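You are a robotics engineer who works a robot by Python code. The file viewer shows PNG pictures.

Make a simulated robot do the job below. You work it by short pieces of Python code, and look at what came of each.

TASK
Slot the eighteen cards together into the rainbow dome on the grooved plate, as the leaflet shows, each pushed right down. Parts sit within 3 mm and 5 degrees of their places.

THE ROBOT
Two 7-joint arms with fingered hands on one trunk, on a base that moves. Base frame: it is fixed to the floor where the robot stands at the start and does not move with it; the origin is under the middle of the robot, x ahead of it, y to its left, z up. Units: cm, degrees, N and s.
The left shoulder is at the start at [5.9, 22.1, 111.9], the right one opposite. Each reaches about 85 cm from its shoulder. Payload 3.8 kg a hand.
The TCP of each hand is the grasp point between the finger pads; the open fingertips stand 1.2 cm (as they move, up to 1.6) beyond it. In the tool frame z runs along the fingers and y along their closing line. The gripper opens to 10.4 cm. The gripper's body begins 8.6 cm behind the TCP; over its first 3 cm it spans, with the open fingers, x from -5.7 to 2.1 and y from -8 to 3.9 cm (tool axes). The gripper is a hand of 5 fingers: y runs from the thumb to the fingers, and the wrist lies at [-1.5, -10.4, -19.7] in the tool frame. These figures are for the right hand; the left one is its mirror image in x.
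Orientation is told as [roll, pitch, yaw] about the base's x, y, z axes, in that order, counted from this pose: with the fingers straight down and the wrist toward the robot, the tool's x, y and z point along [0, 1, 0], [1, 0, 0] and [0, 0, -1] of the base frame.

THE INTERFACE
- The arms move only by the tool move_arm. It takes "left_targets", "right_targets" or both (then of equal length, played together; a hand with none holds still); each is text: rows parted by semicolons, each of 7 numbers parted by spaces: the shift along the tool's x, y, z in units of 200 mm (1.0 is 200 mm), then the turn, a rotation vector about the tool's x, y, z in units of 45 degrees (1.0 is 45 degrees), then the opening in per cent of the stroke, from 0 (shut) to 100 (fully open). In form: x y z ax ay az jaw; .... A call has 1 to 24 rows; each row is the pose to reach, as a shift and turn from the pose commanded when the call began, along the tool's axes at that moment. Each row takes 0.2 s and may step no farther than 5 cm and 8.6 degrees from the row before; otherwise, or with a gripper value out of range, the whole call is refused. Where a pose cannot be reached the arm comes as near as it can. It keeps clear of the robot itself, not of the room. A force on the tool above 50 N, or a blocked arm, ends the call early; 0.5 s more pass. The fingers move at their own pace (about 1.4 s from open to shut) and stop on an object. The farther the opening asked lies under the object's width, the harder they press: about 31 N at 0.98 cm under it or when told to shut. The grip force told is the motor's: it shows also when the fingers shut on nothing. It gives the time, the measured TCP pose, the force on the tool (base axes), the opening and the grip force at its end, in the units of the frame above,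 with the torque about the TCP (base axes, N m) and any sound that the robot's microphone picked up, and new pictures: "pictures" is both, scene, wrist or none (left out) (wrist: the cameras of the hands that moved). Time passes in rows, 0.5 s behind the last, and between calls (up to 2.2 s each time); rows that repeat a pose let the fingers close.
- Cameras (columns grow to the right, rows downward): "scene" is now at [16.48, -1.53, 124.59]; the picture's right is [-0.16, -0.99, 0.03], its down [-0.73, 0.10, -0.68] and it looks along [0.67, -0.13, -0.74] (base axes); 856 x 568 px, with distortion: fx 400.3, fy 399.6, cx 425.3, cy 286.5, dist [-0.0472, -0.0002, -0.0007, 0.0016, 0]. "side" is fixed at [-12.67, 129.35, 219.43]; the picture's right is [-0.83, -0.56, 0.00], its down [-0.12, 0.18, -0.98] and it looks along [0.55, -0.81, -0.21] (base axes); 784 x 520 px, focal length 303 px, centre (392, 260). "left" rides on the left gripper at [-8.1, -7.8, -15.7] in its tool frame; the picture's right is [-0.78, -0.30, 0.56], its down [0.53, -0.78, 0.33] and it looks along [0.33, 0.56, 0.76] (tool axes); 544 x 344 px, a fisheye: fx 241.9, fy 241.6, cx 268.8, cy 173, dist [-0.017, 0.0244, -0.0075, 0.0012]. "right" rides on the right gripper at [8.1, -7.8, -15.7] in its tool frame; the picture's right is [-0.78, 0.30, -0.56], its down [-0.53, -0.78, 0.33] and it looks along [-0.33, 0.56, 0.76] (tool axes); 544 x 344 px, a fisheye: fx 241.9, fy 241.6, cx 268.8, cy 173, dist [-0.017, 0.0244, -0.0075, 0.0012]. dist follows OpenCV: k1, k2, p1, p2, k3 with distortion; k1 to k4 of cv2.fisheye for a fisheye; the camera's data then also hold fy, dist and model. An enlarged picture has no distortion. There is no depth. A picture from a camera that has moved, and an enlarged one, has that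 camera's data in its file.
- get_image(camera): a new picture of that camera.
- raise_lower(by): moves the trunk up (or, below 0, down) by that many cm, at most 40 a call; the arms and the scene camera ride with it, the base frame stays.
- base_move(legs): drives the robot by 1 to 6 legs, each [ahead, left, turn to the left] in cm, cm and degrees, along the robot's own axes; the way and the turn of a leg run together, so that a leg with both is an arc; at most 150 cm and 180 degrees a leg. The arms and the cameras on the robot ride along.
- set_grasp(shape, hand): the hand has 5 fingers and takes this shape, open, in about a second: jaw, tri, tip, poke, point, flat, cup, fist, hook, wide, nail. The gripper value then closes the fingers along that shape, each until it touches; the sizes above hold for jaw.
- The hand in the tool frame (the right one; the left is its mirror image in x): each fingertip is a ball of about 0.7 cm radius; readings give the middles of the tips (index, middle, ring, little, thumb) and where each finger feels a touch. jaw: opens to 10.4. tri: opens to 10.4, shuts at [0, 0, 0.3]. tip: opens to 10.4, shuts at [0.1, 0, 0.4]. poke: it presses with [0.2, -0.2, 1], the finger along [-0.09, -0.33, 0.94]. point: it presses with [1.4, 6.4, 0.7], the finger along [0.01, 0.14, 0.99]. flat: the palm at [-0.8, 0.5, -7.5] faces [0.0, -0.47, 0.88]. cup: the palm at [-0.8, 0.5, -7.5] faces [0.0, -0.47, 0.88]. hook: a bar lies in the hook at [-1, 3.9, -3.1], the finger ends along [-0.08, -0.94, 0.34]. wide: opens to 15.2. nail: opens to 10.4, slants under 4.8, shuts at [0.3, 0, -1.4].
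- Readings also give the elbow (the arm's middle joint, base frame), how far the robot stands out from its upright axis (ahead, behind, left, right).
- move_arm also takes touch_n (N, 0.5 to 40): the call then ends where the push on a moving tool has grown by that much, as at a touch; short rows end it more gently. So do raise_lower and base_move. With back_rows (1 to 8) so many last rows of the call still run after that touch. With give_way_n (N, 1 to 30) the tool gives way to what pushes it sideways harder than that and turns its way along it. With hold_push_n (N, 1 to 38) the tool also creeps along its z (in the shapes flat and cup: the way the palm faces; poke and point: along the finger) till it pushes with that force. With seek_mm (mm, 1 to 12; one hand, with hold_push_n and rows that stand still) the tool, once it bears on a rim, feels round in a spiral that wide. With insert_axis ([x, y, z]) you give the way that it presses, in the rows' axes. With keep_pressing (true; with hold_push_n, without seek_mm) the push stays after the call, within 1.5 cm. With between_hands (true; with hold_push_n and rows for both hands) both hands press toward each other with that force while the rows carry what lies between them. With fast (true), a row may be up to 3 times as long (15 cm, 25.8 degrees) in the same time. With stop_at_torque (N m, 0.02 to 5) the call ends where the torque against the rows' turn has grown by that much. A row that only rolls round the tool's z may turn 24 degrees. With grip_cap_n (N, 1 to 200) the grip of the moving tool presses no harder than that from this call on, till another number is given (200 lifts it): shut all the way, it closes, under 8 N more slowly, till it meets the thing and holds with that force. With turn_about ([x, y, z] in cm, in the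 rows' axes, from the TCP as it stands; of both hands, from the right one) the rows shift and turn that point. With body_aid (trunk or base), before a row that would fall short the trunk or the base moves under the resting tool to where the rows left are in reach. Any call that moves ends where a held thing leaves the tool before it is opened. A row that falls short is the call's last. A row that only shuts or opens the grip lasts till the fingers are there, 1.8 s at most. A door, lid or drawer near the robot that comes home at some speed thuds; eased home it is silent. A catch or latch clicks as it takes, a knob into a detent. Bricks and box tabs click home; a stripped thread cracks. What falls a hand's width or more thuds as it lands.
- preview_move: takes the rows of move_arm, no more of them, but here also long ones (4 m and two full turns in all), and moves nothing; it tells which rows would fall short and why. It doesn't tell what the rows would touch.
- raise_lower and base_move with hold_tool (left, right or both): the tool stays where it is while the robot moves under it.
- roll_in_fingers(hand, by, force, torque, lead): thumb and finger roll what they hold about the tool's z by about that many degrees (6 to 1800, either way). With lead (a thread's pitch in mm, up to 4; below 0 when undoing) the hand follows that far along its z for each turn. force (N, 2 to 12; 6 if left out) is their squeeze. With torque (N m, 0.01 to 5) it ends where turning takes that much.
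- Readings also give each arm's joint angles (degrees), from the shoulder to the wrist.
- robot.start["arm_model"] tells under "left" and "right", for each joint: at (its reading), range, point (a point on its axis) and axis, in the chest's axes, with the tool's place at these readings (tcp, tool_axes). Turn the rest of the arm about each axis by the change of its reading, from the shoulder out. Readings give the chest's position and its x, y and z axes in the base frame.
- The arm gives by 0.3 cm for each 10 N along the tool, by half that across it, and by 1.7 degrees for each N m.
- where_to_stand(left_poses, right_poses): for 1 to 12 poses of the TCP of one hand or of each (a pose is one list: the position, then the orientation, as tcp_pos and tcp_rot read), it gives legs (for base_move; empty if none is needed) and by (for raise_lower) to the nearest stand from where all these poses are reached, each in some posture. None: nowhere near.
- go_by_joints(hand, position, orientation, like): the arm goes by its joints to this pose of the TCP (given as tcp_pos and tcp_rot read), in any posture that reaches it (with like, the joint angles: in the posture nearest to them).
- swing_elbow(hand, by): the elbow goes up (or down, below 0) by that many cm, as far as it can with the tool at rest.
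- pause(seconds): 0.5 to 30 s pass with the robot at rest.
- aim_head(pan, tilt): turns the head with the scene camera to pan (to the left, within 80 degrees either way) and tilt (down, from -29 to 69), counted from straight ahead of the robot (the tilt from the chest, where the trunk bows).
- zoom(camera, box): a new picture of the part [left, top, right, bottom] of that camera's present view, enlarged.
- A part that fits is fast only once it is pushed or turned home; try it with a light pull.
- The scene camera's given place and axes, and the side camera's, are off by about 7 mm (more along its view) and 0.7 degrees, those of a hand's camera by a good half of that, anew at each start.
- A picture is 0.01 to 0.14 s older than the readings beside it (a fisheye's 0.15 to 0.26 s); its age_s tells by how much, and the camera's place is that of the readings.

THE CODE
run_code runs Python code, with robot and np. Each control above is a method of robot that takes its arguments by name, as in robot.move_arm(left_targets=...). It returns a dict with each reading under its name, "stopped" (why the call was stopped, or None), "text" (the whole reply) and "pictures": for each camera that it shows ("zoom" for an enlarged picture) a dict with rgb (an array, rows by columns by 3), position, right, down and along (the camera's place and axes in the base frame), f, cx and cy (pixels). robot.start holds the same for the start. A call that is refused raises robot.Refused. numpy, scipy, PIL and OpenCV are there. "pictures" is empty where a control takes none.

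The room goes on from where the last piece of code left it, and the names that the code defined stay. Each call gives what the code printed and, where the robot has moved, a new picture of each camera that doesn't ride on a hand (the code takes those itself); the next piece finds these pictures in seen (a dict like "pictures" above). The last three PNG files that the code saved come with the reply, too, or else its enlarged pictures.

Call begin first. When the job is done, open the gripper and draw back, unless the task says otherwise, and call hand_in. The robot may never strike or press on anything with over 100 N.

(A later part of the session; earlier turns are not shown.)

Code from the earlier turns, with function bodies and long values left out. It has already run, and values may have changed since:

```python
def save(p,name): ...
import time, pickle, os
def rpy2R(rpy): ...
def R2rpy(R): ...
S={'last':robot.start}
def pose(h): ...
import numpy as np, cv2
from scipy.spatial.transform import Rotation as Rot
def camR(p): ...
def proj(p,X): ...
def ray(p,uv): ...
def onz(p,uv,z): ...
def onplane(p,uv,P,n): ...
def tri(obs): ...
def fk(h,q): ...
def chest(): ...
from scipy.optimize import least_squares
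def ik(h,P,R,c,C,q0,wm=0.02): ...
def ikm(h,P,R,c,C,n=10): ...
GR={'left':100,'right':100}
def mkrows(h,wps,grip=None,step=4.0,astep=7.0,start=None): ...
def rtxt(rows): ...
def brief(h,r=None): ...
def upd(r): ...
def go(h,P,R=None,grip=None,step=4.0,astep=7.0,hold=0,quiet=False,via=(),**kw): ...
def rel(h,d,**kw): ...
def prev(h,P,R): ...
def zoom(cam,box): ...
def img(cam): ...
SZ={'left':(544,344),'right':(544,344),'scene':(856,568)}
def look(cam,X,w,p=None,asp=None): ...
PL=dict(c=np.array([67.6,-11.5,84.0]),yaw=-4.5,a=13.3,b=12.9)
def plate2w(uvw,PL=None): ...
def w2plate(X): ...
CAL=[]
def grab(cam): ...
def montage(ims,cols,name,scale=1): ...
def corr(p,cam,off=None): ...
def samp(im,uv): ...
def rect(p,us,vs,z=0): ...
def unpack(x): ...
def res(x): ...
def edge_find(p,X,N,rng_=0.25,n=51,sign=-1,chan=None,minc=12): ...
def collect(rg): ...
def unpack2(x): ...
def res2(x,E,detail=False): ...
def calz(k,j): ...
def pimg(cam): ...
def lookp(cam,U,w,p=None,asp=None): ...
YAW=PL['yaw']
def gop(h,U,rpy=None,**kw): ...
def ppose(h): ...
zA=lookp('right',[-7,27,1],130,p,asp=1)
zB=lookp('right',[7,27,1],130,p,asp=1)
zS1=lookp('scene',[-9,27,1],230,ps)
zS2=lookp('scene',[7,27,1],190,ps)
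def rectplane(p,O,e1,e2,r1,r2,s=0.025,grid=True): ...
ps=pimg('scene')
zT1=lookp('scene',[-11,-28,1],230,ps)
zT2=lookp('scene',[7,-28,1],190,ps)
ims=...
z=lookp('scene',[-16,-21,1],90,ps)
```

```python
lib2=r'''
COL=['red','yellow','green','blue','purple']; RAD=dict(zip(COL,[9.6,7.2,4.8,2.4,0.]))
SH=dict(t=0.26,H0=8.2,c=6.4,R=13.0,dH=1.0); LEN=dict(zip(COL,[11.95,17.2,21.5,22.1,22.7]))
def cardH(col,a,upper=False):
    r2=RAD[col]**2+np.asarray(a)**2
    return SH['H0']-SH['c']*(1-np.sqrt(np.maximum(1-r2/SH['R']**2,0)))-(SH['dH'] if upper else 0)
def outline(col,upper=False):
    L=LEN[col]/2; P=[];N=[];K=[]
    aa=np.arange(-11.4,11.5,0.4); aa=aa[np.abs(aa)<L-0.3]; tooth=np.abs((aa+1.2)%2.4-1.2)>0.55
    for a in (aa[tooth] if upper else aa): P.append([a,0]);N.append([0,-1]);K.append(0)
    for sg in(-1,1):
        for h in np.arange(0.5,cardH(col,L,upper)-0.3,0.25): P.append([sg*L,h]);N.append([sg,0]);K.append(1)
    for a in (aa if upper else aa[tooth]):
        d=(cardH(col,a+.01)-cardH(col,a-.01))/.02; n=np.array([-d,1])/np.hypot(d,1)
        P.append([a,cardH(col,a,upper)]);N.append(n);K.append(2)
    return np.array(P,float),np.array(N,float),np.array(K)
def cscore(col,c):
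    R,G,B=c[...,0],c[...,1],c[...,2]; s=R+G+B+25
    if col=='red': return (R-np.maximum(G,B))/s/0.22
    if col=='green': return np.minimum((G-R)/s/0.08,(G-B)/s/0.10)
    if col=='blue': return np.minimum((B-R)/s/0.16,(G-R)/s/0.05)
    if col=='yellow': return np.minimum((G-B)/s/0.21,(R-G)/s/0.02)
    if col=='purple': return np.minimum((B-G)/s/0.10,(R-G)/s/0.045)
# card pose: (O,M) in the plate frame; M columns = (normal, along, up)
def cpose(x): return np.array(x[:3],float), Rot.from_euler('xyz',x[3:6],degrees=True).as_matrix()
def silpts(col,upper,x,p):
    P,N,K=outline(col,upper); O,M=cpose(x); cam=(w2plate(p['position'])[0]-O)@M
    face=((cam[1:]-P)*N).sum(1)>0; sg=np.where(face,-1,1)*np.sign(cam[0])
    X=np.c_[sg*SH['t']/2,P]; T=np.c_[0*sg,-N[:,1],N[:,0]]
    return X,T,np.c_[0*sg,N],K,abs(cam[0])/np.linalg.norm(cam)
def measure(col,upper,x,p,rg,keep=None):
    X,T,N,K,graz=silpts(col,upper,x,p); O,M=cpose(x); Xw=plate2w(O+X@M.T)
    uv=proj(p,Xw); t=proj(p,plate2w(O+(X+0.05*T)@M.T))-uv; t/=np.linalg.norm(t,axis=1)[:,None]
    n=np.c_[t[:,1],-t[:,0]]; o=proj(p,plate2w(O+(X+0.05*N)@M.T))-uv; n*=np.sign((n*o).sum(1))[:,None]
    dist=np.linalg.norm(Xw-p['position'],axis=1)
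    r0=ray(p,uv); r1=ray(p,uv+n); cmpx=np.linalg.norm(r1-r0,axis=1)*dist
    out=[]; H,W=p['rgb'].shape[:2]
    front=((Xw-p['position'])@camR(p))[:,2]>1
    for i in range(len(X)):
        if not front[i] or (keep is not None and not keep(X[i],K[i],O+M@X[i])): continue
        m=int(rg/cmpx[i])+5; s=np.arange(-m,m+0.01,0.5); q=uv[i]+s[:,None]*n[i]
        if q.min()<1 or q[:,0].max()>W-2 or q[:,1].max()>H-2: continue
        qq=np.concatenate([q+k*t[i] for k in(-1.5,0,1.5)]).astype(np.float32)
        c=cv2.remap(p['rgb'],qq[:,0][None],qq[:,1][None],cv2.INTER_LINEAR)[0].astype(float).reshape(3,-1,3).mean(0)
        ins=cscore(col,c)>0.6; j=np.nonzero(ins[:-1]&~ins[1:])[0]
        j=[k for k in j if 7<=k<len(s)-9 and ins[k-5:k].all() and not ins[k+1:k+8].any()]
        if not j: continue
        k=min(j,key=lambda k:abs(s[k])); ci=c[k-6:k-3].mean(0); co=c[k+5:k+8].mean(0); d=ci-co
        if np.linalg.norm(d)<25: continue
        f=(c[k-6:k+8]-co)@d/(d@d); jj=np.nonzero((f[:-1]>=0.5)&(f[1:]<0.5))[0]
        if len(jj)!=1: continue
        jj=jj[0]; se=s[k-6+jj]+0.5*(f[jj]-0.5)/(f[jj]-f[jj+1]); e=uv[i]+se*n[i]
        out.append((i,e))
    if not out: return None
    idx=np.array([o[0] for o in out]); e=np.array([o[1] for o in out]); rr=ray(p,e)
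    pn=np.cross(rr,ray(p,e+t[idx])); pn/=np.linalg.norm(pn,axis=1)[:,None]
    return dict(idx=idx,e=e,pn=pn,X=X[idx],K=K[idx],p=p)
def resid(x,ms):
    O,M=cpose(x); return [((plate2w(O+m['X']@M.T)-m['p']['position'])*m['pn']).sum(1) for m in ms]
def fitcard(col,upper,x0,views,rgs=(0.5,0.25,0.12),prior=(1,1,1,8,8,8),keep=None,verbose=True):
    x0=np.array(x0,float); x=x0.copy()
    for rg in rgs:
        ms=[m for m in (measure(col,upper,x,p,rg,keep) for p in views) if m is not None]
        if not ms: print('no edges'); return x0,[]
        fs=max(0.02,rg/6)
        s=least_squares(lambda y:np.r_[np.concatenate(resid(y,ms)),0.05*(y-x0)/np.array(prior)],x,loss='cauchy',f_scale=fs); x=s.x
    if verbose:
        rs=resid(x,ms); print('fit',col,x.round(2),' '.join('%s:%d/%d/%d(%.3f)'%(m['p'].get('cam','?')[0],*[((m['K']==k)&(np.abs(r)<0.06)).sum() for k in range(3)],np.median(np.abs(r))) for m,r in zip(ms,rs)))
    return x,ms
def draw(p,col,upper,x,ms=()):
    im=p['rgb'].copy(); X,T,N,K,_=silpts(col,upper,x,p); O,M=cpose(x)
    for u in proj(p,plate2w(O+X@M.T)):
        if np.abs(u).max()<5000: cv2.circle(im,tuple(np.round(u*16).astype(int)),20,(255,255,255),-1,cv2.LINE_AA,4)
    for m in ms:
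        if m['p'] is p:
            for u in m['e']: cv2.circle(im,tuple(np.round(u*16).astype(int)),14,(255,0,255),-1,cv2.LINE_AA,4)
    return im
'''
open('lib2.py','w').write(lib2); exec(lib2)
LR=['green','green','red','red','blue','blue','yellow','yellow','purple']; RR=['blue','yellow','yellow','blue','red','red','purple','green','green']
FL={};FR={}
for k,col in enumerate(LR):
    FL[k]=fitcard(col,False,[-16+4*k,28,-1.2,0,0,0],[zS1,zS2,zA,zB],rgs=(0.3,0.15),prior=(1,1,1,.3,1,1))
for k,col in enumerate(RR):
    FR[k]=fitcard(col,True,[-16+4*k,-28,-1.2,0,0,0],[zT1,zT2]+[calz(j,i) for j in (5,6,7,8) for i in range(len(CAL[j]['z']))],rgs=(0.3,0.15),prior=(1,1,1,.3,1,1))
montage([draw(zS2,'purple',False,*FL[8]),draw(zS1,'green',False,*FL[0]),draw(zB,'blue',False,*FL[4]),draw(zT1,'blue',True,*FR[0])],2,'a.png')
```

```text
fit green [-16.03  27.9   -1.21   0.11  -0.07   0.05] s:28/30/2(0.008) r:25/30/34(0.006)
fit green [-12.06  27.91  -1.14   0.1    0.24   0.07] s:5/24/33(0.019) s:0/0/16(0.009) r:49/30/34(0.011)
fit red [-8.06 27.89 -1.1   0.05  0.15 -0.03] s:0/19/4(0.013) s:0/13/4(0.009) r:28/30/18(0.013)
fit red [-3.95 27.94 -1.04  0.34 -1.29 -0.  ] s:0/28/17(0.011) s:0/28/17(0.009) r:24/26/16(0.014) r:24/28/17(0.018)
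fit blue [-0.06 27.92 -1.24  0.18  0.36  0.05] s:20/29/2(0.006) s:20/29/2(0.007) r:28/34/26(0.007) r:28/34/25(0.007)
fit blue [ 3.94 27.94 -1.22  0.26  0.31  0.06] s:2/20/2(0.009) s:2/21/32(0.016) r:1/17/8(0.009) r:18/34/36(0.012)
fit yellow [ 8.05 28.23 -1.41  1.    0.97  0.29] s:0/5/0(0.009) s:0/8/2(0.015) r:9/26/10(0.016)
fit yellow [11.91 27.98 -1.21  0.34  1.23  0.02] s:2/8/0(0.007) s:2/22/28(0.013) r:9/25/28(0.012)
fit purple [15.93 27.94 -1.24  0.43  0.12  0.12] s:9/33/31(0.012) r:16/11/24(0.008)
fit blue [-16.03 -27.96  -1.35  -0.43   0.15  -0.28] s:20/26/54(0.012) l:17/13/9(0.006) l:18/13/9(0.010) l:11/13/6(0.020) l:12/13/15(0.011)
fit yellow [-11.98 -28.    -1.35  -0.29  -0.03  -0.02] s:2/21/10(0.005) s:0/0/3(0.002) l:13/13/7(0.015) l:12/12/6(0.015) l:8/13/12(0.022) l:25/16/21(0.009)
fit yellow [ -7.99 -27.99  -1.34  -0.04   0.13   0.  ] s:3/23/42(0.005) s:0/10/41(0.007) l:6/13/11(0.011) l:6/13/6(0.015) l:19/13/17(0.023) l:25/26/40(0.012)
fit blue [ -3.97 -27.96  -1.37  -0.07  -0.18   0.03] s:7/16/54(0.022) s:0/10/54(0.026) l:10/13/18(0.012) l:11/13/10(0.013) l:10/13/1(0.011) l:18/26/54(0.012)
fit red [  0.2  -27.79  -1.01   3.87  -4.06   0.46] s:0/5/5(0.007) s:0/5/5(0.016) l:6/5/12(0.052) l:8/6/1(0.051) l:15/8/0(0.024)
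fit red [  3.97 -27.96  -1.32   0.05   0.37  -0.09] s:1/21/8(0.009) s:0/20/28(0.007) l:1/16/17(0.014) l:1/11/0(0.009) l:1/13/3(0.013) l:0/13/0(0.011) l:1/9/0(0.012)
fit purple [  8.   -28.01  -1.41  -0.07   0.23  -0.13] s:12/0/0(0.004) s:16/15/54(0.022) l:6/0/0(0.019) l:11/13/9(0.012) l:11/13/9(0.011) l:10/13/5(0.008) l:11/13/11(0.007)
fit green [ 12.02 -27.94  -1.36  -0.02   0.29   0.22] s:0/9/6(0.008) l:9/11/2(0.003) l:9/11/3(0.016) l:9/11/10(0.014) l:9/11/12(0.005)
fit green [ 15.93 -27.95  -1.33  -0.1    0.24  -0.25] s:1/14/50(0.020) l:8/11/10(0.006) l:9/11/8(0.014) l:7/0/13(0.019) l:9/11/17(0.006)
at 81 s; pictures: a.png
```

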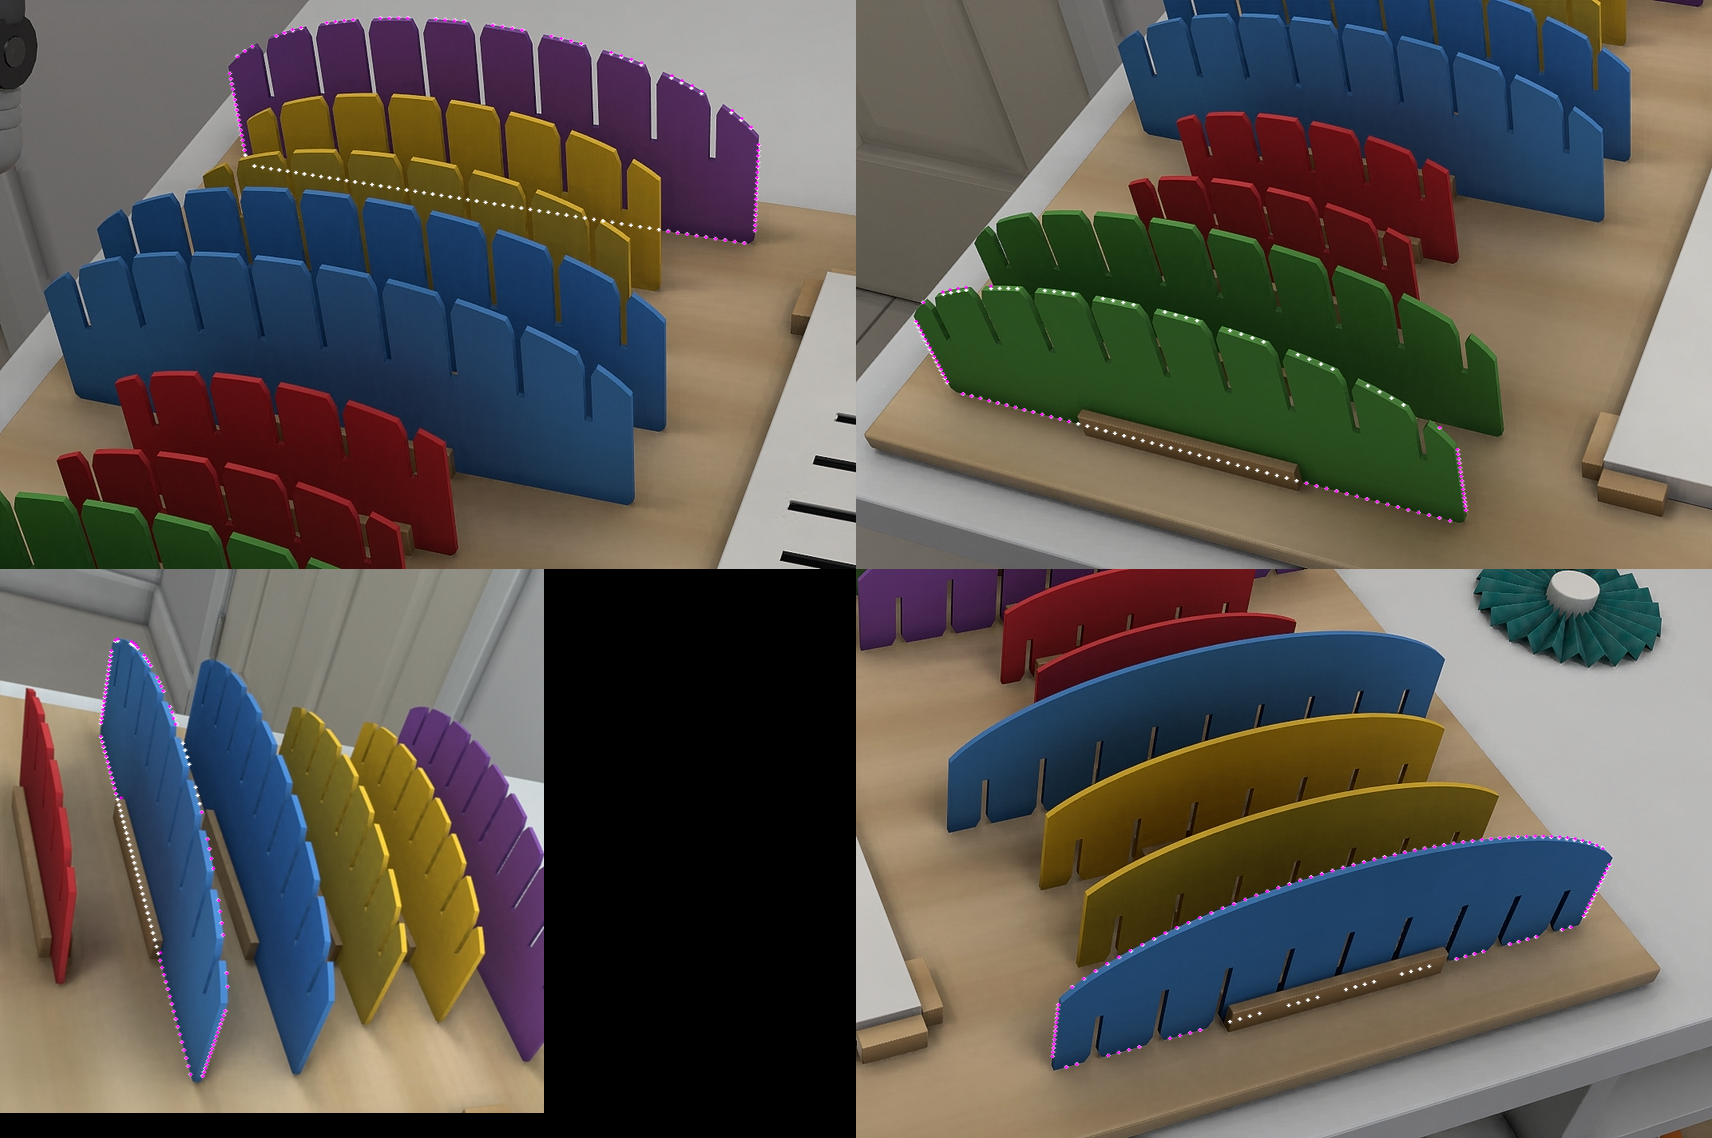

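```python
items=[(LR[k],False,FL[k]) for k in range(9) if k!=6]+[(RR[k],True,FR[k]) for k in range(9) if k!=4]
def shres(y):
    SH.update(t=y[0],H0=y[1],c=y[2],R=y[3],dH=y[4]); LEN.update(zip(COL,y[5:10])); out=[]
    for i,(col,up,(x,ms)) in enumerate(items):
        xx=y[10+6*i:16+6*i]; ms2=[]
        for m in ms:
            X=m['X'].copy(); K=m['K']; X[:,0]=np.sign(X[:,0])*y[0]/2
            X[K==1,1]=np.sign(X[K==1,1])*LEN[col]/2; X[K==2,2]=cardH(col,X[K==2,1],up); ms2.append({**m,'X':X})
        out+=resid(xx,ms2)+[np.r_[xx[3]*0.1,xx[4]*0.02,(xx[2]+(1.33 if up else 1.22))*0.5]]
    return np.concatenate(out)
y0=np.r_[[SH[k] for k in('t','H0','c','R','dH')],[LEN[c] for c in COL],np.concatenate([it[2][0] for it in items])]
s=least_squares(shres,y0,loss='cauchy',f_scale=0.02,max_nfev=25); shres(s.x); print(SH,LEN); print(s.x[10:].reshape(-1,6))
print({c:round(float(cardH(c,0)),2) for c in COL})
# groove ends
vs=np.arange(-12.5,12.5,0.01); GE={}
for k in range(len(CAL)):
    for j in range(len(CAL[k]['z'])):
        q=calz(k,j)
        if q['f']<400: continue
        cv_=w2plate(q['position'])[0]
        for g in range(-4,5):
            L=LEN[COL[4-abs(g)]]/2
            for sg in(-1,1):
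                X=plate2w([[g*2.4+du,sg*L,0] for du in(-.05,0,.05)]); N=np.repeat(plate2w([[0,sg,0]])-PL['c'],3,0)
                uv,ok,tt=edge_find(q,X,N,0.4,n=81,sign=1)
                if ok.all() and (cv_[1]-sg*L)*sg>-3: GE.setdefault((g,sg),[]).append(sg*(L+tt.mean()))
for g in range(-4,5): print(g,[ (round(np.median(GE[g,sg]),3),len(GE[g,sg])) for sg in(-1,1)],round(np.median(GE[g,1])-np.median(GE[g,-1]),2),round(LEN[COL[4-abs(g)]],2))
```

```text
{'t': np.float64(0.23540721878456963), 'H0': np.float64(8.263621770806914), 'c': np.float64(5.059493681837752), 'R': np.float64(12.101599659640257), 'dH': np.float64(1.0607110068766261)} {'red': np.float64(11.944874142640359), 'yellow': np.float64(17.20261920357946), 'green': np.float64(21.475324002572556), 'blue': np.float64(22.099562897409715), 'purple': np.float64(22.716919063736245)}
[[-16.03  27.88  -1.24   0.06   0.02   0.03]
 [-12.05  27.89  -1.23  -0.02   0.13   0.03]
 [ -8.07  27.9   -1.23   0.1    0.28   0.07]
 [ -3.93  27.95  -1.2    0.26  -1.39   0.11]
 [ -0.06  27.91  -1.28   0.07   0.15   0.07]
 [  3.94  27.93  -1.3    0.09   0.22   0.12]
 [ 11.95  27.98  -1.33   0.14   0.51   0.1 ]
 [ 15.95  27.94  -1.33   0.09   0.15   0.15]
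 [-16.03 -27.95  -1.39  -0.38   0.09  -0.25]
 [-11.98 -27.99  -1.42  -0.13  -0.1   -0.02]
 [ -8.   -27.99  -1.42  -0.06   0.18  -0.04]
 [ -3.98 -27.95  -1.43  -0.07  -0.04   0.01]
 [  3.96 -27.96  -1.39  -0.02   0.27  -0.29]
 [  7.99 -27.99  -1.42  -0.1    0.06  -0.18]
 [ 12.01 -27.93  -1.4   -0.04   0.01   0.04]
 [ 16.02 -27.94  -1.43   0.01  -0.21   0.11]]
{'red': 6.28, 'yellow': 7.27, 'green': 7.85, 'blue': 8.16, 'purple': 8.26}
-4 [(np.float64(-6.016), 11), (np.float64(6.011), 9)] 12.03 11.94
-3 [(np.float64(-8.615), 9), (np.float64(8.617), 7)] 17.23 17.2
-2 [(np.float64(-10.816), 8), (np.float64(10.813), 6)] 21.63 21.48
-1 [(np.float64(-11.114), 8), (np.float64(11.107), 6)] 22.22 22.1
0 [(np.float64(-11.416), 9), (np.float64(11.415), 7)] 22.83 22.72
1 [(np.float64(-11.118), 7), (np.float64(11.124), 6)] 22.24 22.1
2 [(np.float64(-10.818), 6), (np.float64(10.82), 6)] 21.64 21.48
3 [(np.float64(-8.618), 7), (np.float64(8.622), 7)] 17.24 17.2
4 [(np.float64(-6.019), 10), (np.float64(6.023), 9)] 12.04 11.94
at 81 s; pictures: none, as the robot has not moved
```

```python
SH['t']=0.24
upd(robot.aim_head(pan=10,tilt=35))
gop('right',[-10,-12,22],[0,0,45]); gop('right',[4,2,12],[10,-15,50],hold=1)
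upd(robot.set_grasp(shape='tri',hand='left'))
gop('left',[-8.05,28.5,12],[0,0,0],grip=10,hold=5)
def fine(h,U,rpy,tol=0.04,n=3,**kw):
    for i in range(n):
        P,a=ppose(h)
        if np.abs(P-U).max()<tol and np.abs(a-rpy).max()<0.2: break
        gop(h,U,rpy,hold=1,quiet=True,**kw)
    P,a=ppose(h); print(h,'at',P,a,S['last'][h+'_finger_gap']); return P,a
fine('left',np.array([-8.05,28.5,7]),np.array([0,0,0.]),step=2)
print(S['last']['left_fingertips'])
p=pimg('right'); save(lookp('right',[-8,28,7],100,p,asp=1),'a.png'); save(lookp('left',[-8,28,5],130,asp=1),'b.png')
```

```text
right t 83.7 pos [56.53, -23.8, 104.31] rot [-0.1, 0.4, 40.0] F [-0.8, 0.4, -0.2] M [-0.01, -0.03, 0.03] gap 0.24 gf 0.0 stop: None
right t 85.6 pos [71.27, -10.84, 94.92] rot [9.9, -15.0, 45.2] F [0.5, 0.5, 0.0] M [-0.01, -0.02, -0.03] gap 0.24 gf 0.1 stop: None
left t 88.6 pos [61.88, 16.72, 94.66] rot [0.1, 0.1, -4.8] F [0.07, -0.04, -0.06] M [0.0, 0.01, 0.01] gap 1.01 gf 0.1 stop: None
left at [-7.98 28.57  6.98] [-0.6  -0.1   0.12] 1.0
[[-0.88, 1.16, 0.42], [0.98, 1.2, 0.32], [2.55, -0.72, -5.47], [3.61, -0.83, -6.18], [-0.03, -1.32, 0.25]]
at 91 s; pictures: scene, side, a.png, b.png
```

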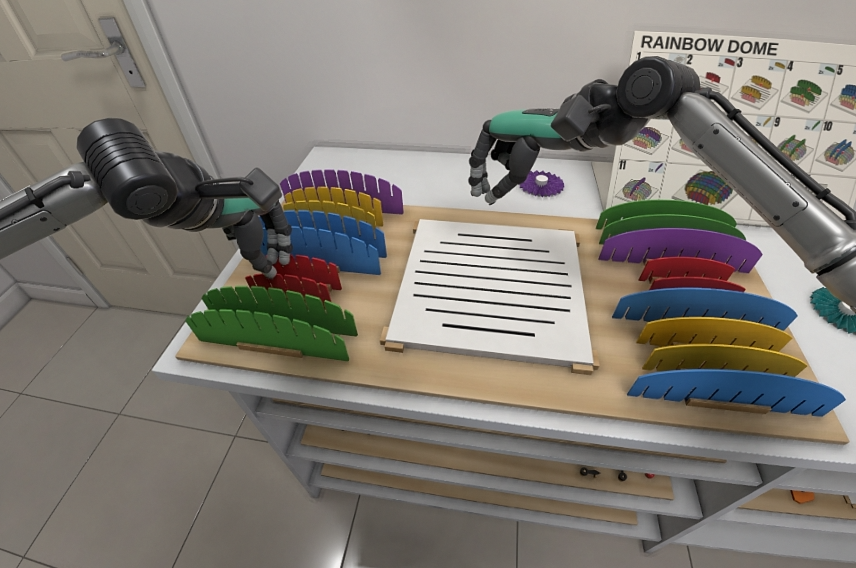

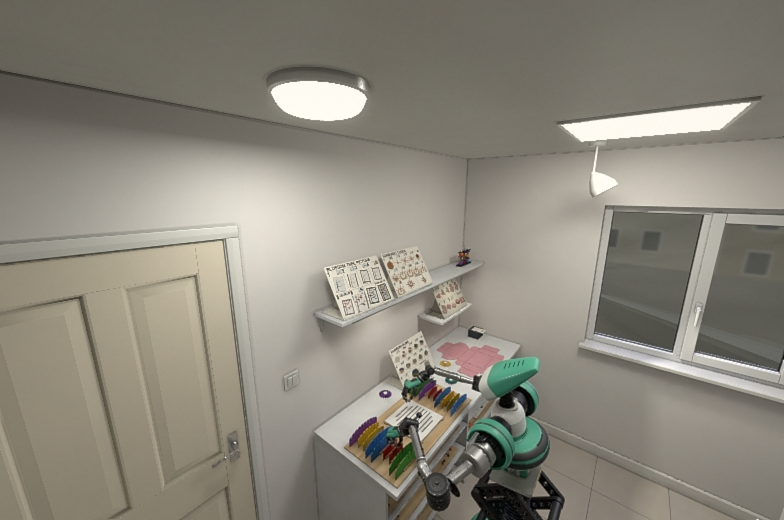

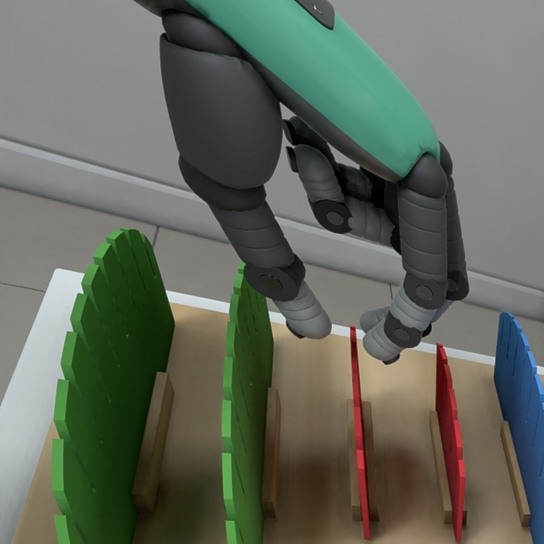

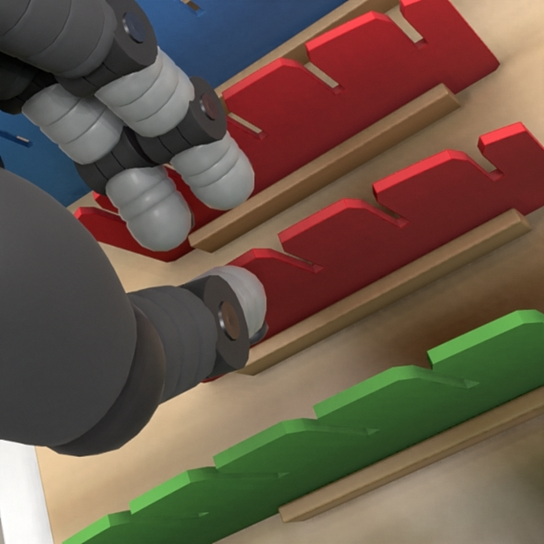

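```python
def Rp(rpy): return Rot.from_euler('z',YAW,degrees=True).as_matrix()@rpy2R(rpy)
def nudge(h,dU=(0,0,0),drot=(0,0,0),n=1,hold=1,about=None,**kw):
    """shift (plate axes) and turn (rotvec deg, plate axes) relative to the commanded pose; about: pivot in plate frame"""
    P,R=pose(h); Rz=Rot.from_euler('z',YAW,degrees=True).as_matrix(); rows=[]
    for i in range(1,n+1):
        t=i/n; d=Rz@np.array(dU,float)*t; rv=Rz@np.array(drot,float)*t
        if about is not None:
            a=plate2w(about)[0]; d=d+a+Rot.from_rotvec(np.radians(rv)).apply(P-a)-P
        rows.append(np.r_[R.T@d/20,R.T@rv/45,GR[h]])
    rows+=[rows[-1]]*hold
    return upd(robot.move_arm(**{h+'_targets':rtxt(rows)},**kw))
print(ppose('left'))
for d,a in [((0,0,0),(0,0,0)),((0,0,0),(0,0,0)),((-.05,0,0),(0,0,0)),((-.05,0,0),(0,0,0)),((-.05,0,0),(0,0,0)),((.05,0,0),(0,0,0)),((.05,0,0),(0,0,0)),((0,-.05,0),(0,0,0)),((0,-.05,0),(0,0,0)),((0,.05,0),(0,0,0)),((0,0,0),(.3,0,0)),((0,0,0),(.3,0,0)),((0,0,0),(.3,0,0)),((0,0,0),(0,0,0))]:
    r=nudge('left',d,a); P,o=ppose('left'); c_=w2plate(pimg('left')['position'])[0]; print(d,a,P,o,c_,r['time_s'],r['left_joint angles'])
```

```text
(array([-7.98, 28.57,  6.98]), array([-0.6 , -0.1 ,  0.12]))
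(0, 0, 0) (0, 0, 0) [-8.1  28.62  7.11] [-0.5  -0.1   0.12] [-15.63  20.58  22.57] 91.9 [59.3, 74.2, -49.7, 119.6, 56.5, -67.7, 44.9]
(0, 0, 0) (0, 0, 0) [-8.11 28.61  7.11] [-0.5  -0.1   0.12] [-15.63  20.57  22.57] 92.4 [59.3, 74.1, -49.7, 119.6, 56.5, -67.7, 44.9]
(-0.05, 0, 0) (0, 0, 0) [-8.05 28.53  6.97] [-0.5  -0.1   0.12] [-15.71  20.55  22.53] 92.9 [59.2, 74.3, -49.7, 119.8, 56.4, -67.6, 45.0]
(-0.05, 0, 0) (0, 0, 0) [-8.18 28.53  7.11] [-0.5  -0.1   0.12] [-15.83  20.5   22.64] 93.4 [59.2, 74.4, -49.7, 120.0, 56.5, -67.7, 45.1]
(-0.05, 0, 0) (0, 0, 0) [-8.26 28.52  7.06] [-0.5  -0.2   0.12] [-15.87  20.49  22.7 ] 94.1 [59.1, 74.5, -49.7, 120.2, 56.4, -67.6, 45.3]
(0.05, 0, 0) (0, 0, 0) [-8.24 28.52  7.02] [-0.5  -0.1   0.12] [-15.85  20.49  22.67] 94.6 [59.1, 74.5, -49.7, 120.1, 56.4, -67.6, 45.2]
(0.05, 0, 0) (0, 0, 0) [-8.19 28.46  6.97] [-0.5  -0.1   0.12] [-15.69  20.58  22.57] 95.1 [59.1, 74.2, -49.7, 119.8, 56.3, -67.6, 45.1]
(0, -0.05, 0) (0, 0, 0) [-8.19 28.44  6.98] [-0.5  -0.1   0.12] [-15.7   20.57  22.57] 95.6 [59.1, 74.2, -49.8, 119.8, 56.3, -67.6, 45.1]
(0, -0.05, 0) (0, 0, 0) [-8.24 28.37  7.02] [-0.5  -0.1   0.12] [-15.81  20.53  22.58] 96.1 [59.1, 74.4, -49.7, 120.0, 56.4, -67.6, 45.2]
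(0, 0.05, 0) (0, 0, 0) [-8.24 28.38  7.02] [-0.5  -0.1   0.12] [-15.8   20.55  22.58] 96.6 [59.1, 74.4, -49.7, 120.0, 56.4, -67.6, 45.2]
(0, 0, 0) (0.3, 0, 0) [-8.24 28.39  6.95] [-0.1   0.1   0.12] [-15.62  20.37  22.52] 97.1 [59.2, 74.1, -49.8, 120.0, 56.0, -68.2, 45.1]
(0, 0, 0) (0.3, 0, 0) [-8.23 28.38  6.95] [-0.1   0.1   0.12] [-15.62  20.36  22.53] 97.6 [59.2, 74.1, -49.8, 119.9, 56.0, -68.2, 45.1]
(0, 0, 0) (0.3, 0, 0) [-8.09 28.45  6.9 ] [ 0.4  -0.3   0.02] [-15.78  20.16  22.42] 98.1 [59.2, 73.8, -50.0, 120.2, 55.0, -68.5, 45.5]
(0, 0, 0) (0, 0, 0) [-8.08 28.46  6.9 ] [ 0.4  -0.3   0.02] [-15.78  20.17  22.41] 98.6 [59.2, 73.8, -50.0, 120.2, 54.9, -68.5, 45.4]
at 99 s; pictures: scene, side
```

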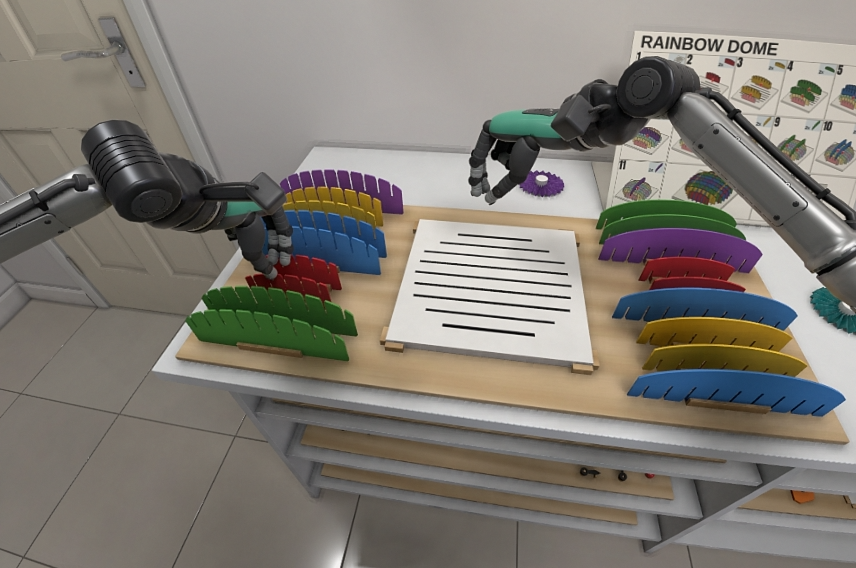

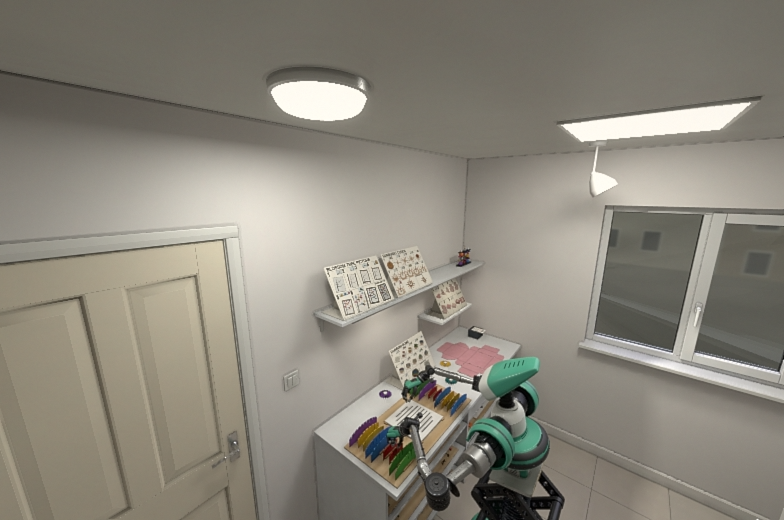

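```python
r=gop('left',[-8.05,28.5,4.4],[0,0,0],step=0.7,touch_n=4); print(ppose('left'))
a=lookp('right',[-8,28,5],100,asp=1)
GR['left']=0; r=nudge('left',hold=3,grip_cap_n=20); print(r['text'])
b=lookp('right',[-8,28,5],100,asp=1); montage([a,b],2,'a.png')
```

```text
left t 100.0 pos [61.68, 16.55, 87.02] rot [0.4, 0.2, -4.9] F [-0.4, 0.1, -0.4] M [-0.02, -0.02, 0.02] gap 1.02 gf 0.0 stop: None
(array([-8.01, 28.35,  4.4 ]), array([ 0.4 ,  0.2 , -0.08]))
time_s: 101.5
left_tcp_pos: [61.64, 16.55, 87.06]
left_tcp_rot: [0.4, 0.1, -4.9]
left_contact_force: [1.0, 0.1, 0.1]
left_mean force: [0.31, 0.26, 0.26]
left_moment: [0.0, -0.03, 0.02]
left_finger_gap: 0.01
left_grasp_force: 20.1
left_shape: tri
left_fingertips: [[-0.79, 0.62, 0.29], [0.57, 0.61, 0.46], [2.46, -0.72, -6.12], [3.65, -0.8, -6.69], [-0.18, -0.52, 0.21]]
left_touch: [[-0.84, 0.23, 0.41], [0.55, 0.19, 0.43], -, -, [-0.17, -0.05, 0.22]]
left_joint angles: [56.8, 73.5, -51.2, 119.4, 52.6, -65.9, 46.1]
left_elbow: [26.36, 40.39, 105.8]
right_tcp_pos: [71.32, -10.8, 94.89]
right_tcp_rot: [9.9, -15.0, 45.2]
right_contact_force: [-0.5, 0.0, 0.0]
right_mean force: [0.1, -0.01, 0.02]
right_moment: [0.01, 0.03, -0.03]
right_finger_gap: 0.24
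right_grasp_force: 0.0
right_shape: tri
right_fingertips: [[0.92, 0.79, 0.32], [-0.95, 0.9, 0.41], [-2.48, -0.8, -5.53], [-3.7, -0.8, -6.2], [-0.06, -0.91, 0.3]]
right_joint angles: [75.0, 23.4, -52.6, 76.8, 77.7, -58.3, -8.9]
right_elbow: [37.02, -41.42, 101.64]
left joints allow a turn about the tool's z of: [200.0, -130.0]
trunk travel left (down, up): [-20.0, 25.7]
robot x, y, heading: [7.87, -7.66, -4.5]
stands out: [69.5, 36.6, 56.8, 39.5]
chest position: [9.87, -7.8, 112.49]
chest axes: [[0.9818, -0.0764, -0.174], [0.0776, 0.997, -0.0001], [0.1735, -0.0134, 0.9847]]
head pan, tilt: [10.1, 35.1]
at 102 s; pictures: scene, side, a.png
```

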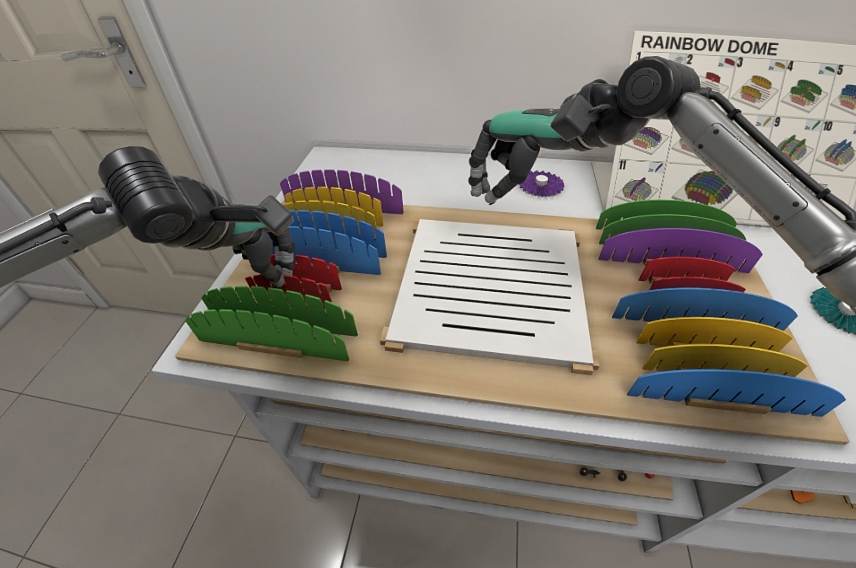

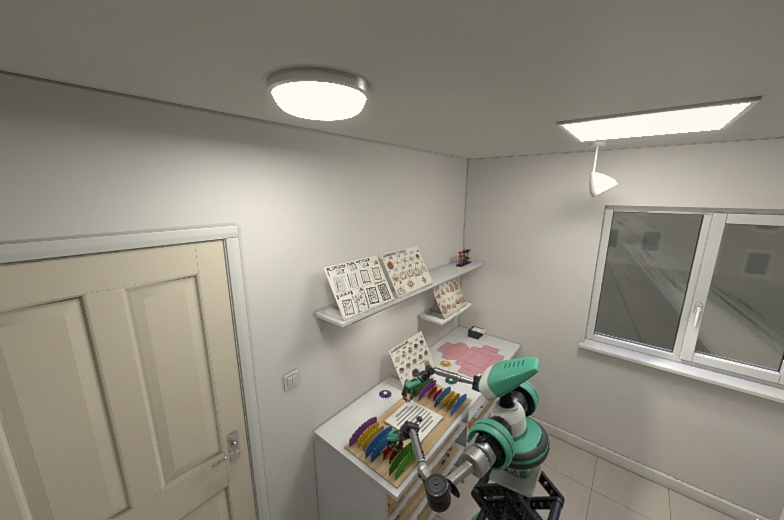

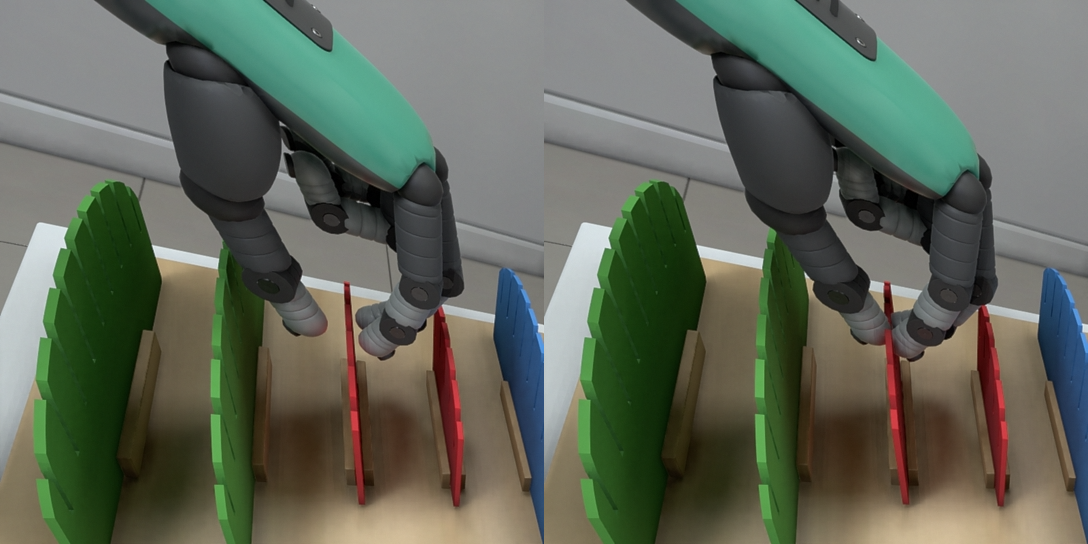

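```python
r=nudge('left',(0,0,1.5),n=5); brief('left'); print(r['left_fingertips'],r.get('left_touch'))
r=nudge('left',(0,0,8),n=4,hold=2); brief('left'); print(r['left_fingertips'],r.get('left_touch'))
def handT(h):
    P,R=pose(h); return w2plate(P)[0], Rot.from_euler('z',-YAW,degrees=True).as_matrix()@R
def attach(h,x):
    P,R=handT(h); O,M=cpose(x); return R.T@(O-P), R.T@M
def predict(h,att):
    P,R=handT(h); return np.r_[P+R@att[0],Rot.from_matrix(R@att[1]).as_euler('xyz',degrees=True)]
def cardbox(col,upper,x):
    O,M=cpose(x); L=LEN[col]/2; H=cardH(col,0,upper); He=cardH(col,L,upper)
    return O+np.array([[0,-L,0],[0,L,0],[0,-L,He],[0,L,He],[0,0,H]])@M.T
def lookbox(cam,U,p=None,marg=8,minw=70):
    p=p or pimg(cam); W,H=SZ[cam]; uv=proj(p,plate2w(U)); lo=uv.min(0)-marg; hi=uv.max(0)+marg
    c=(lo+hi)/2; s=np.maximum(hi-lo,minw if cam!='scene' else [minw*1.5,minw]); lo=np.maximum(c-s/2,0); hi=np.minimum(c+s/2,[W,H])
    return corr(zoom(cam,[*lo,*hi]),cam)
x0=np.array([-8.05,27.9,-1.25+9.5,0,0,0])
V=[lookbox(c,cardbox('red',False,x0),marg=15) for c in('scene','left','right')]
x,ms=fitcard('red',False,x0,V,rgs=(1.0,0.5,0.25,0.12)); print(ppose('left'))
montage([draw(v,'red',False,x,ms) for v in V],2,'a.png')
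```

```text
left t 103.0 pos [61.62, 16.7, 88.57] rot [0.5, 0.1, -4.7] F [0.4, -0.7, -0.7] M [-0.02, 0.0, -0.02] gap 0.01 gf 20.4 stop: None
[[-0.86, 0.73, 0.43], [0.61, 0.56, 0.48], [2.48, -0.53, -6.54], [3.72, -0.53, -6.99], [-0.12, -0.46, 0.29]] [[-0.77, 0.19, 0.42], [0.65, 0.19, 0.36], None, None, [-0.15, -0.08, 0.22]]
left t 104.3 pos [61.66, 16.82, 96.66] rot [0.5, 0.1, -4.7] F [-0.38, 0.04, 0.49] M [0.0, 0.02, 0.01] gap 0.01 gf 19.9 stop: None
[[-0.86, 0.74, 0.39], [1.15, 0.58, 0.3], [2.44, -0.43, -6.48], [3.72, -0.53, -6.99], [-0.12, -0.46, 0.29]] [[-1.0, 0.26, 0.36], [0.93, 0.13, 0.3], None, None, [-0.07, -0.04, 0.33]]
fit red [ -7.6   27.1    7.83 -10.79  -4.62   0.01] s:4/2/3(0.027) l:0/4/0(0.080) r:28/12/8(0.005)
(array([-8.05, 28.62, 14.04]), array([0.5 , 0.1 , 0.12]))
at 104 s; pictures: scene, side, a.png
```

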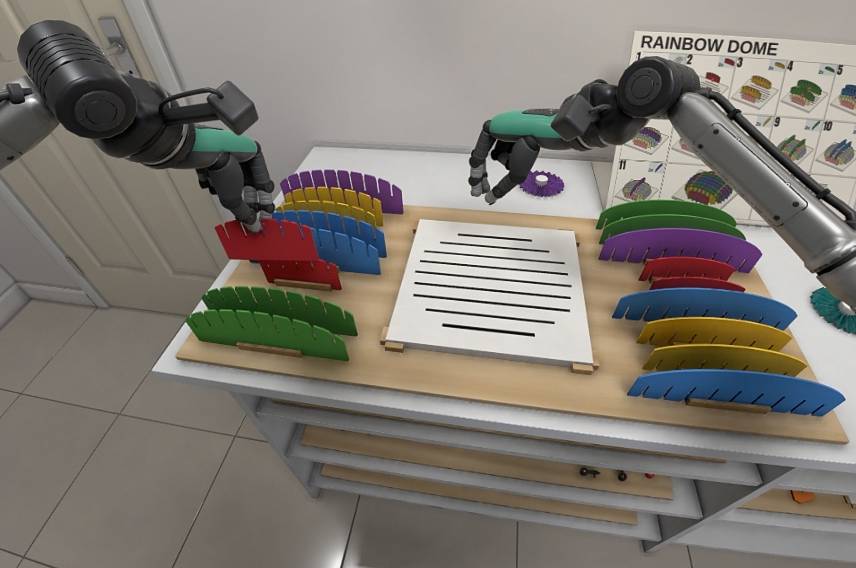

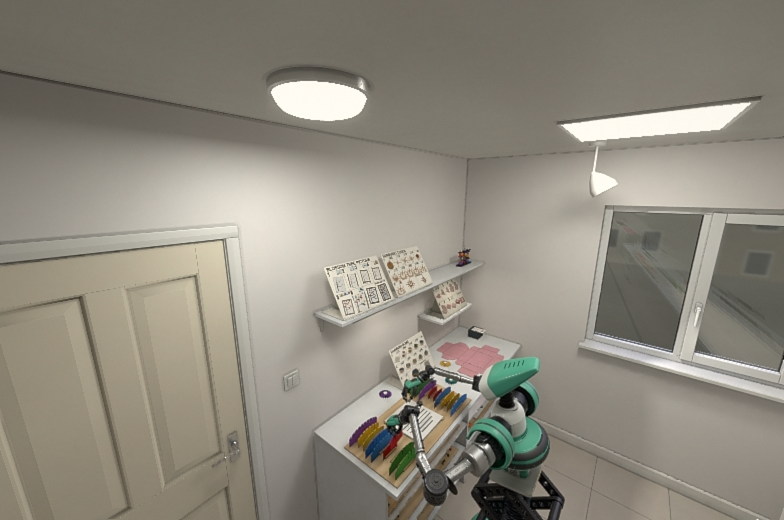

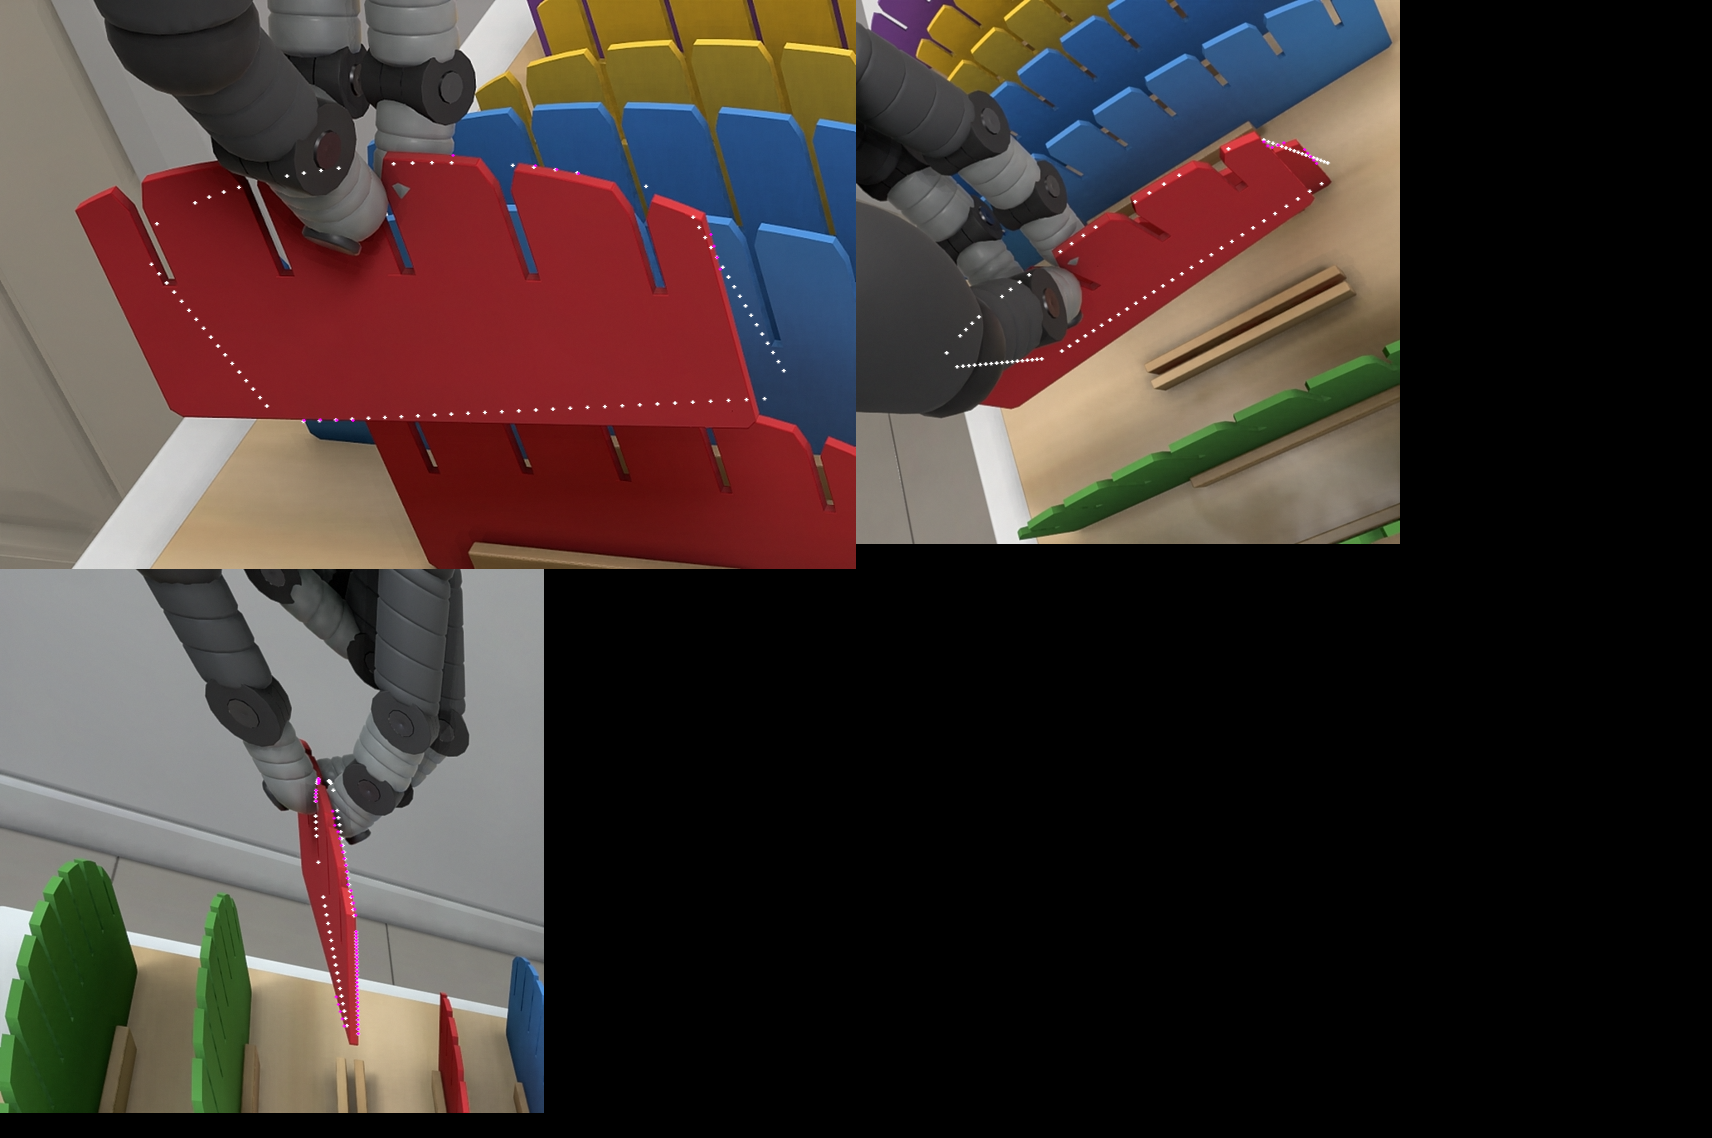

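```python
lib3=r'''
from scipy.optimize import minimize
def coarse(col,upper,x0,views,span=(6,15,15),keep=None):
    x0=np.array(x0,float); O0,M0=cpose(x0); H=float(cardH(col,0,upper)); piv=np.array([0,0,H-1.0]); G=O0+M0@piv
    MK=[]
    for p in views:
        m=(cscore(col,p['rgb'].astype(float))>0.6).astype(np.float32); d=np.linalg.norm(plate2w(G)[0]-p['position'])
        ax=((plate2w(G)[0]-p['position'])@camR(p))[2]; s=p['f']/ax
        MK.append((p,[cv2.GaussianBlur(m,(0,0),max(1,s*k)) for k in(0.25,0.08)],s))
    def mk(y):
        M=M0@Rot.from_euler('xyz',y[3:],degrees=True).as_matrix(); O=G+y[:3]-M@piv
        return np.r_[O,Rot.from_matrix(M).as_euler('xyz',degrees=True)]
    P,N,K=outline(col,upper); P=P[::2];N=N[::2]
    def cost(y,l):
        O,M=cpose(mk(y)); tot=0
        X=plate2w(O+np.c_[0*P[:,0],P]@M.T); X2=plate2w(O+np.c_[0*P[:,0],P+0.1*N]@M.T); X3=plate2w(O+np.c_[0*P[:,0],P+0.1*np.c_[-N[:,1],N[:,0]]]@M.T)
        for p,ms,s in MK:
            uv=proj(p,X); t=proj(p,X3)-uv; t/=np.linalg.norm(t,axis=1)[:,None]+1e-9; n=np.c_[t[:,1],-t[:,0]]; n*=np.sign((n*(proj(p,X2)-uv)).sum(1))[:,None]
            e=s*(0.35 if l==0 else 0.18); q=np.r_[uv-n*e*0.6,uv+n*e].astype(np.float32)
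            v=cv2.remap(ms[l],q[:,0][None],q[:,1][None],cv2.INTER_LINEAR,borderMode=cv2.BORDER_REPLICATE)[0]
            tot+=(v[:len(uv)]*(1-v[len(uv):])).mean()
        return -tot+0.02*np.sum((y[:3]/0.6)**2)+0.01*np.sum((y[3:]/np.array(span))**2)
    c=[np.array([0,0,0,a,b,g],float) for a in np.linspace(-span[0],span[0],5) for b in np.linspace(-span[1],span[1],9) for g in np.linspace(-span[2],span[2],13)]
    c.sort(key=lambda y:cost(y,0)); best=[]
    for y in c[:4]:
        for l in(0,1):
            sim=np.r_[y[None],y+np.diag([.2,.2,.2,2,2,2])*(1 if l==0 else .5)]
            r=minimize(cost,y,args=(l,),method='Nelder-Mead',options=dict(initial_simplex=sim,maxfev=150)); y=r.x
        best.append((r.fun,y))
    return mk(min(best,key=lambda b:b[0])[1])
'''
open('lib3.py','w').write(lib3); exec(lib3)
t0=time.time(); x1=coarse('red',False,x0,V); print(x1,time.time()-t0)
x,ms=fitcard('red',False,x1,V,rgs=(0.3,0.15,0.1))
montage([draw(v,'red',False,x,ms) for v in V],2,'a.png')
for i in range(3):
    r=upd(robot.pause(seconds=2)); print(r['left_fingertips'],r.get('left_touch'))
    V=[lookbox(c,cardbox('red',False,x)) for c in('scene','left','right')]; x,ms=fitcard('red',False,x,V,rgs=(0.4,0.2,0.1))
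```

```text
[-8.4  28.09  8.02  0.67  3.67  6.65] 2.490168571472168
fit red [-8.34 28.07  8.08  0.43  1.9   6.18] s:12/34/14(0.011) l:28/7/9(0.021) r:28/25/17(0.004)
[[-0.97, 0.75, 0.45], [1.01, 0.54, 0.22], [2.44, -0.43, -6.48], [3.72, -0.53, -6.99], [-0.12, -0.46, 0.29]] [[-1.03, 0.26, 0.47], [1.01, 0.09, 0.3], None, None, [0.02, -0.11, 0.32]]
fit red [-8.4  27.98  8.02  0.03  2.56  4.38] s:13/34/13(0.006) l:28/8/9(0.009) r:28/26/17(0.006)
[[-0.77, 0.79, 0.4], [1.1, 0.62, 0.36], [2.44, -0.43, -6.48], [3.72, -0.53, -6.99], [-0.01, -0.49, 0.2]] [[-0.65, 0.28, 0.44], [0.99, 0.11, 0.34], None, None, [0.14, -0.01, 0.38]]
fit red [-8.44 28.22  8.02  0.9   3.2   5.38] s:9/34/14(0.005) l:28/9/8(0.011) r:28/26/17(0.007)
[[-0.7, 0.6, 0.25], [0.76, 0.71, 0.42], [2.44, -0.43, -6.48], [3.72, -0.53, -6.99], [0.21, -0.5, 0.27]] [[-0.73, 0.12, 0.28], [0.77, 0.24, 0.42], None, None, [0.15, 0.03, 0.29]]
fit red [-8.45 28.26  8.03 -1.1   2.74 -0.14] s:9/15/12(0.014) l:28/0/6(0.024) r:28/33/17(0.005)
at 110 s; pictures: scene, side, a.png
```

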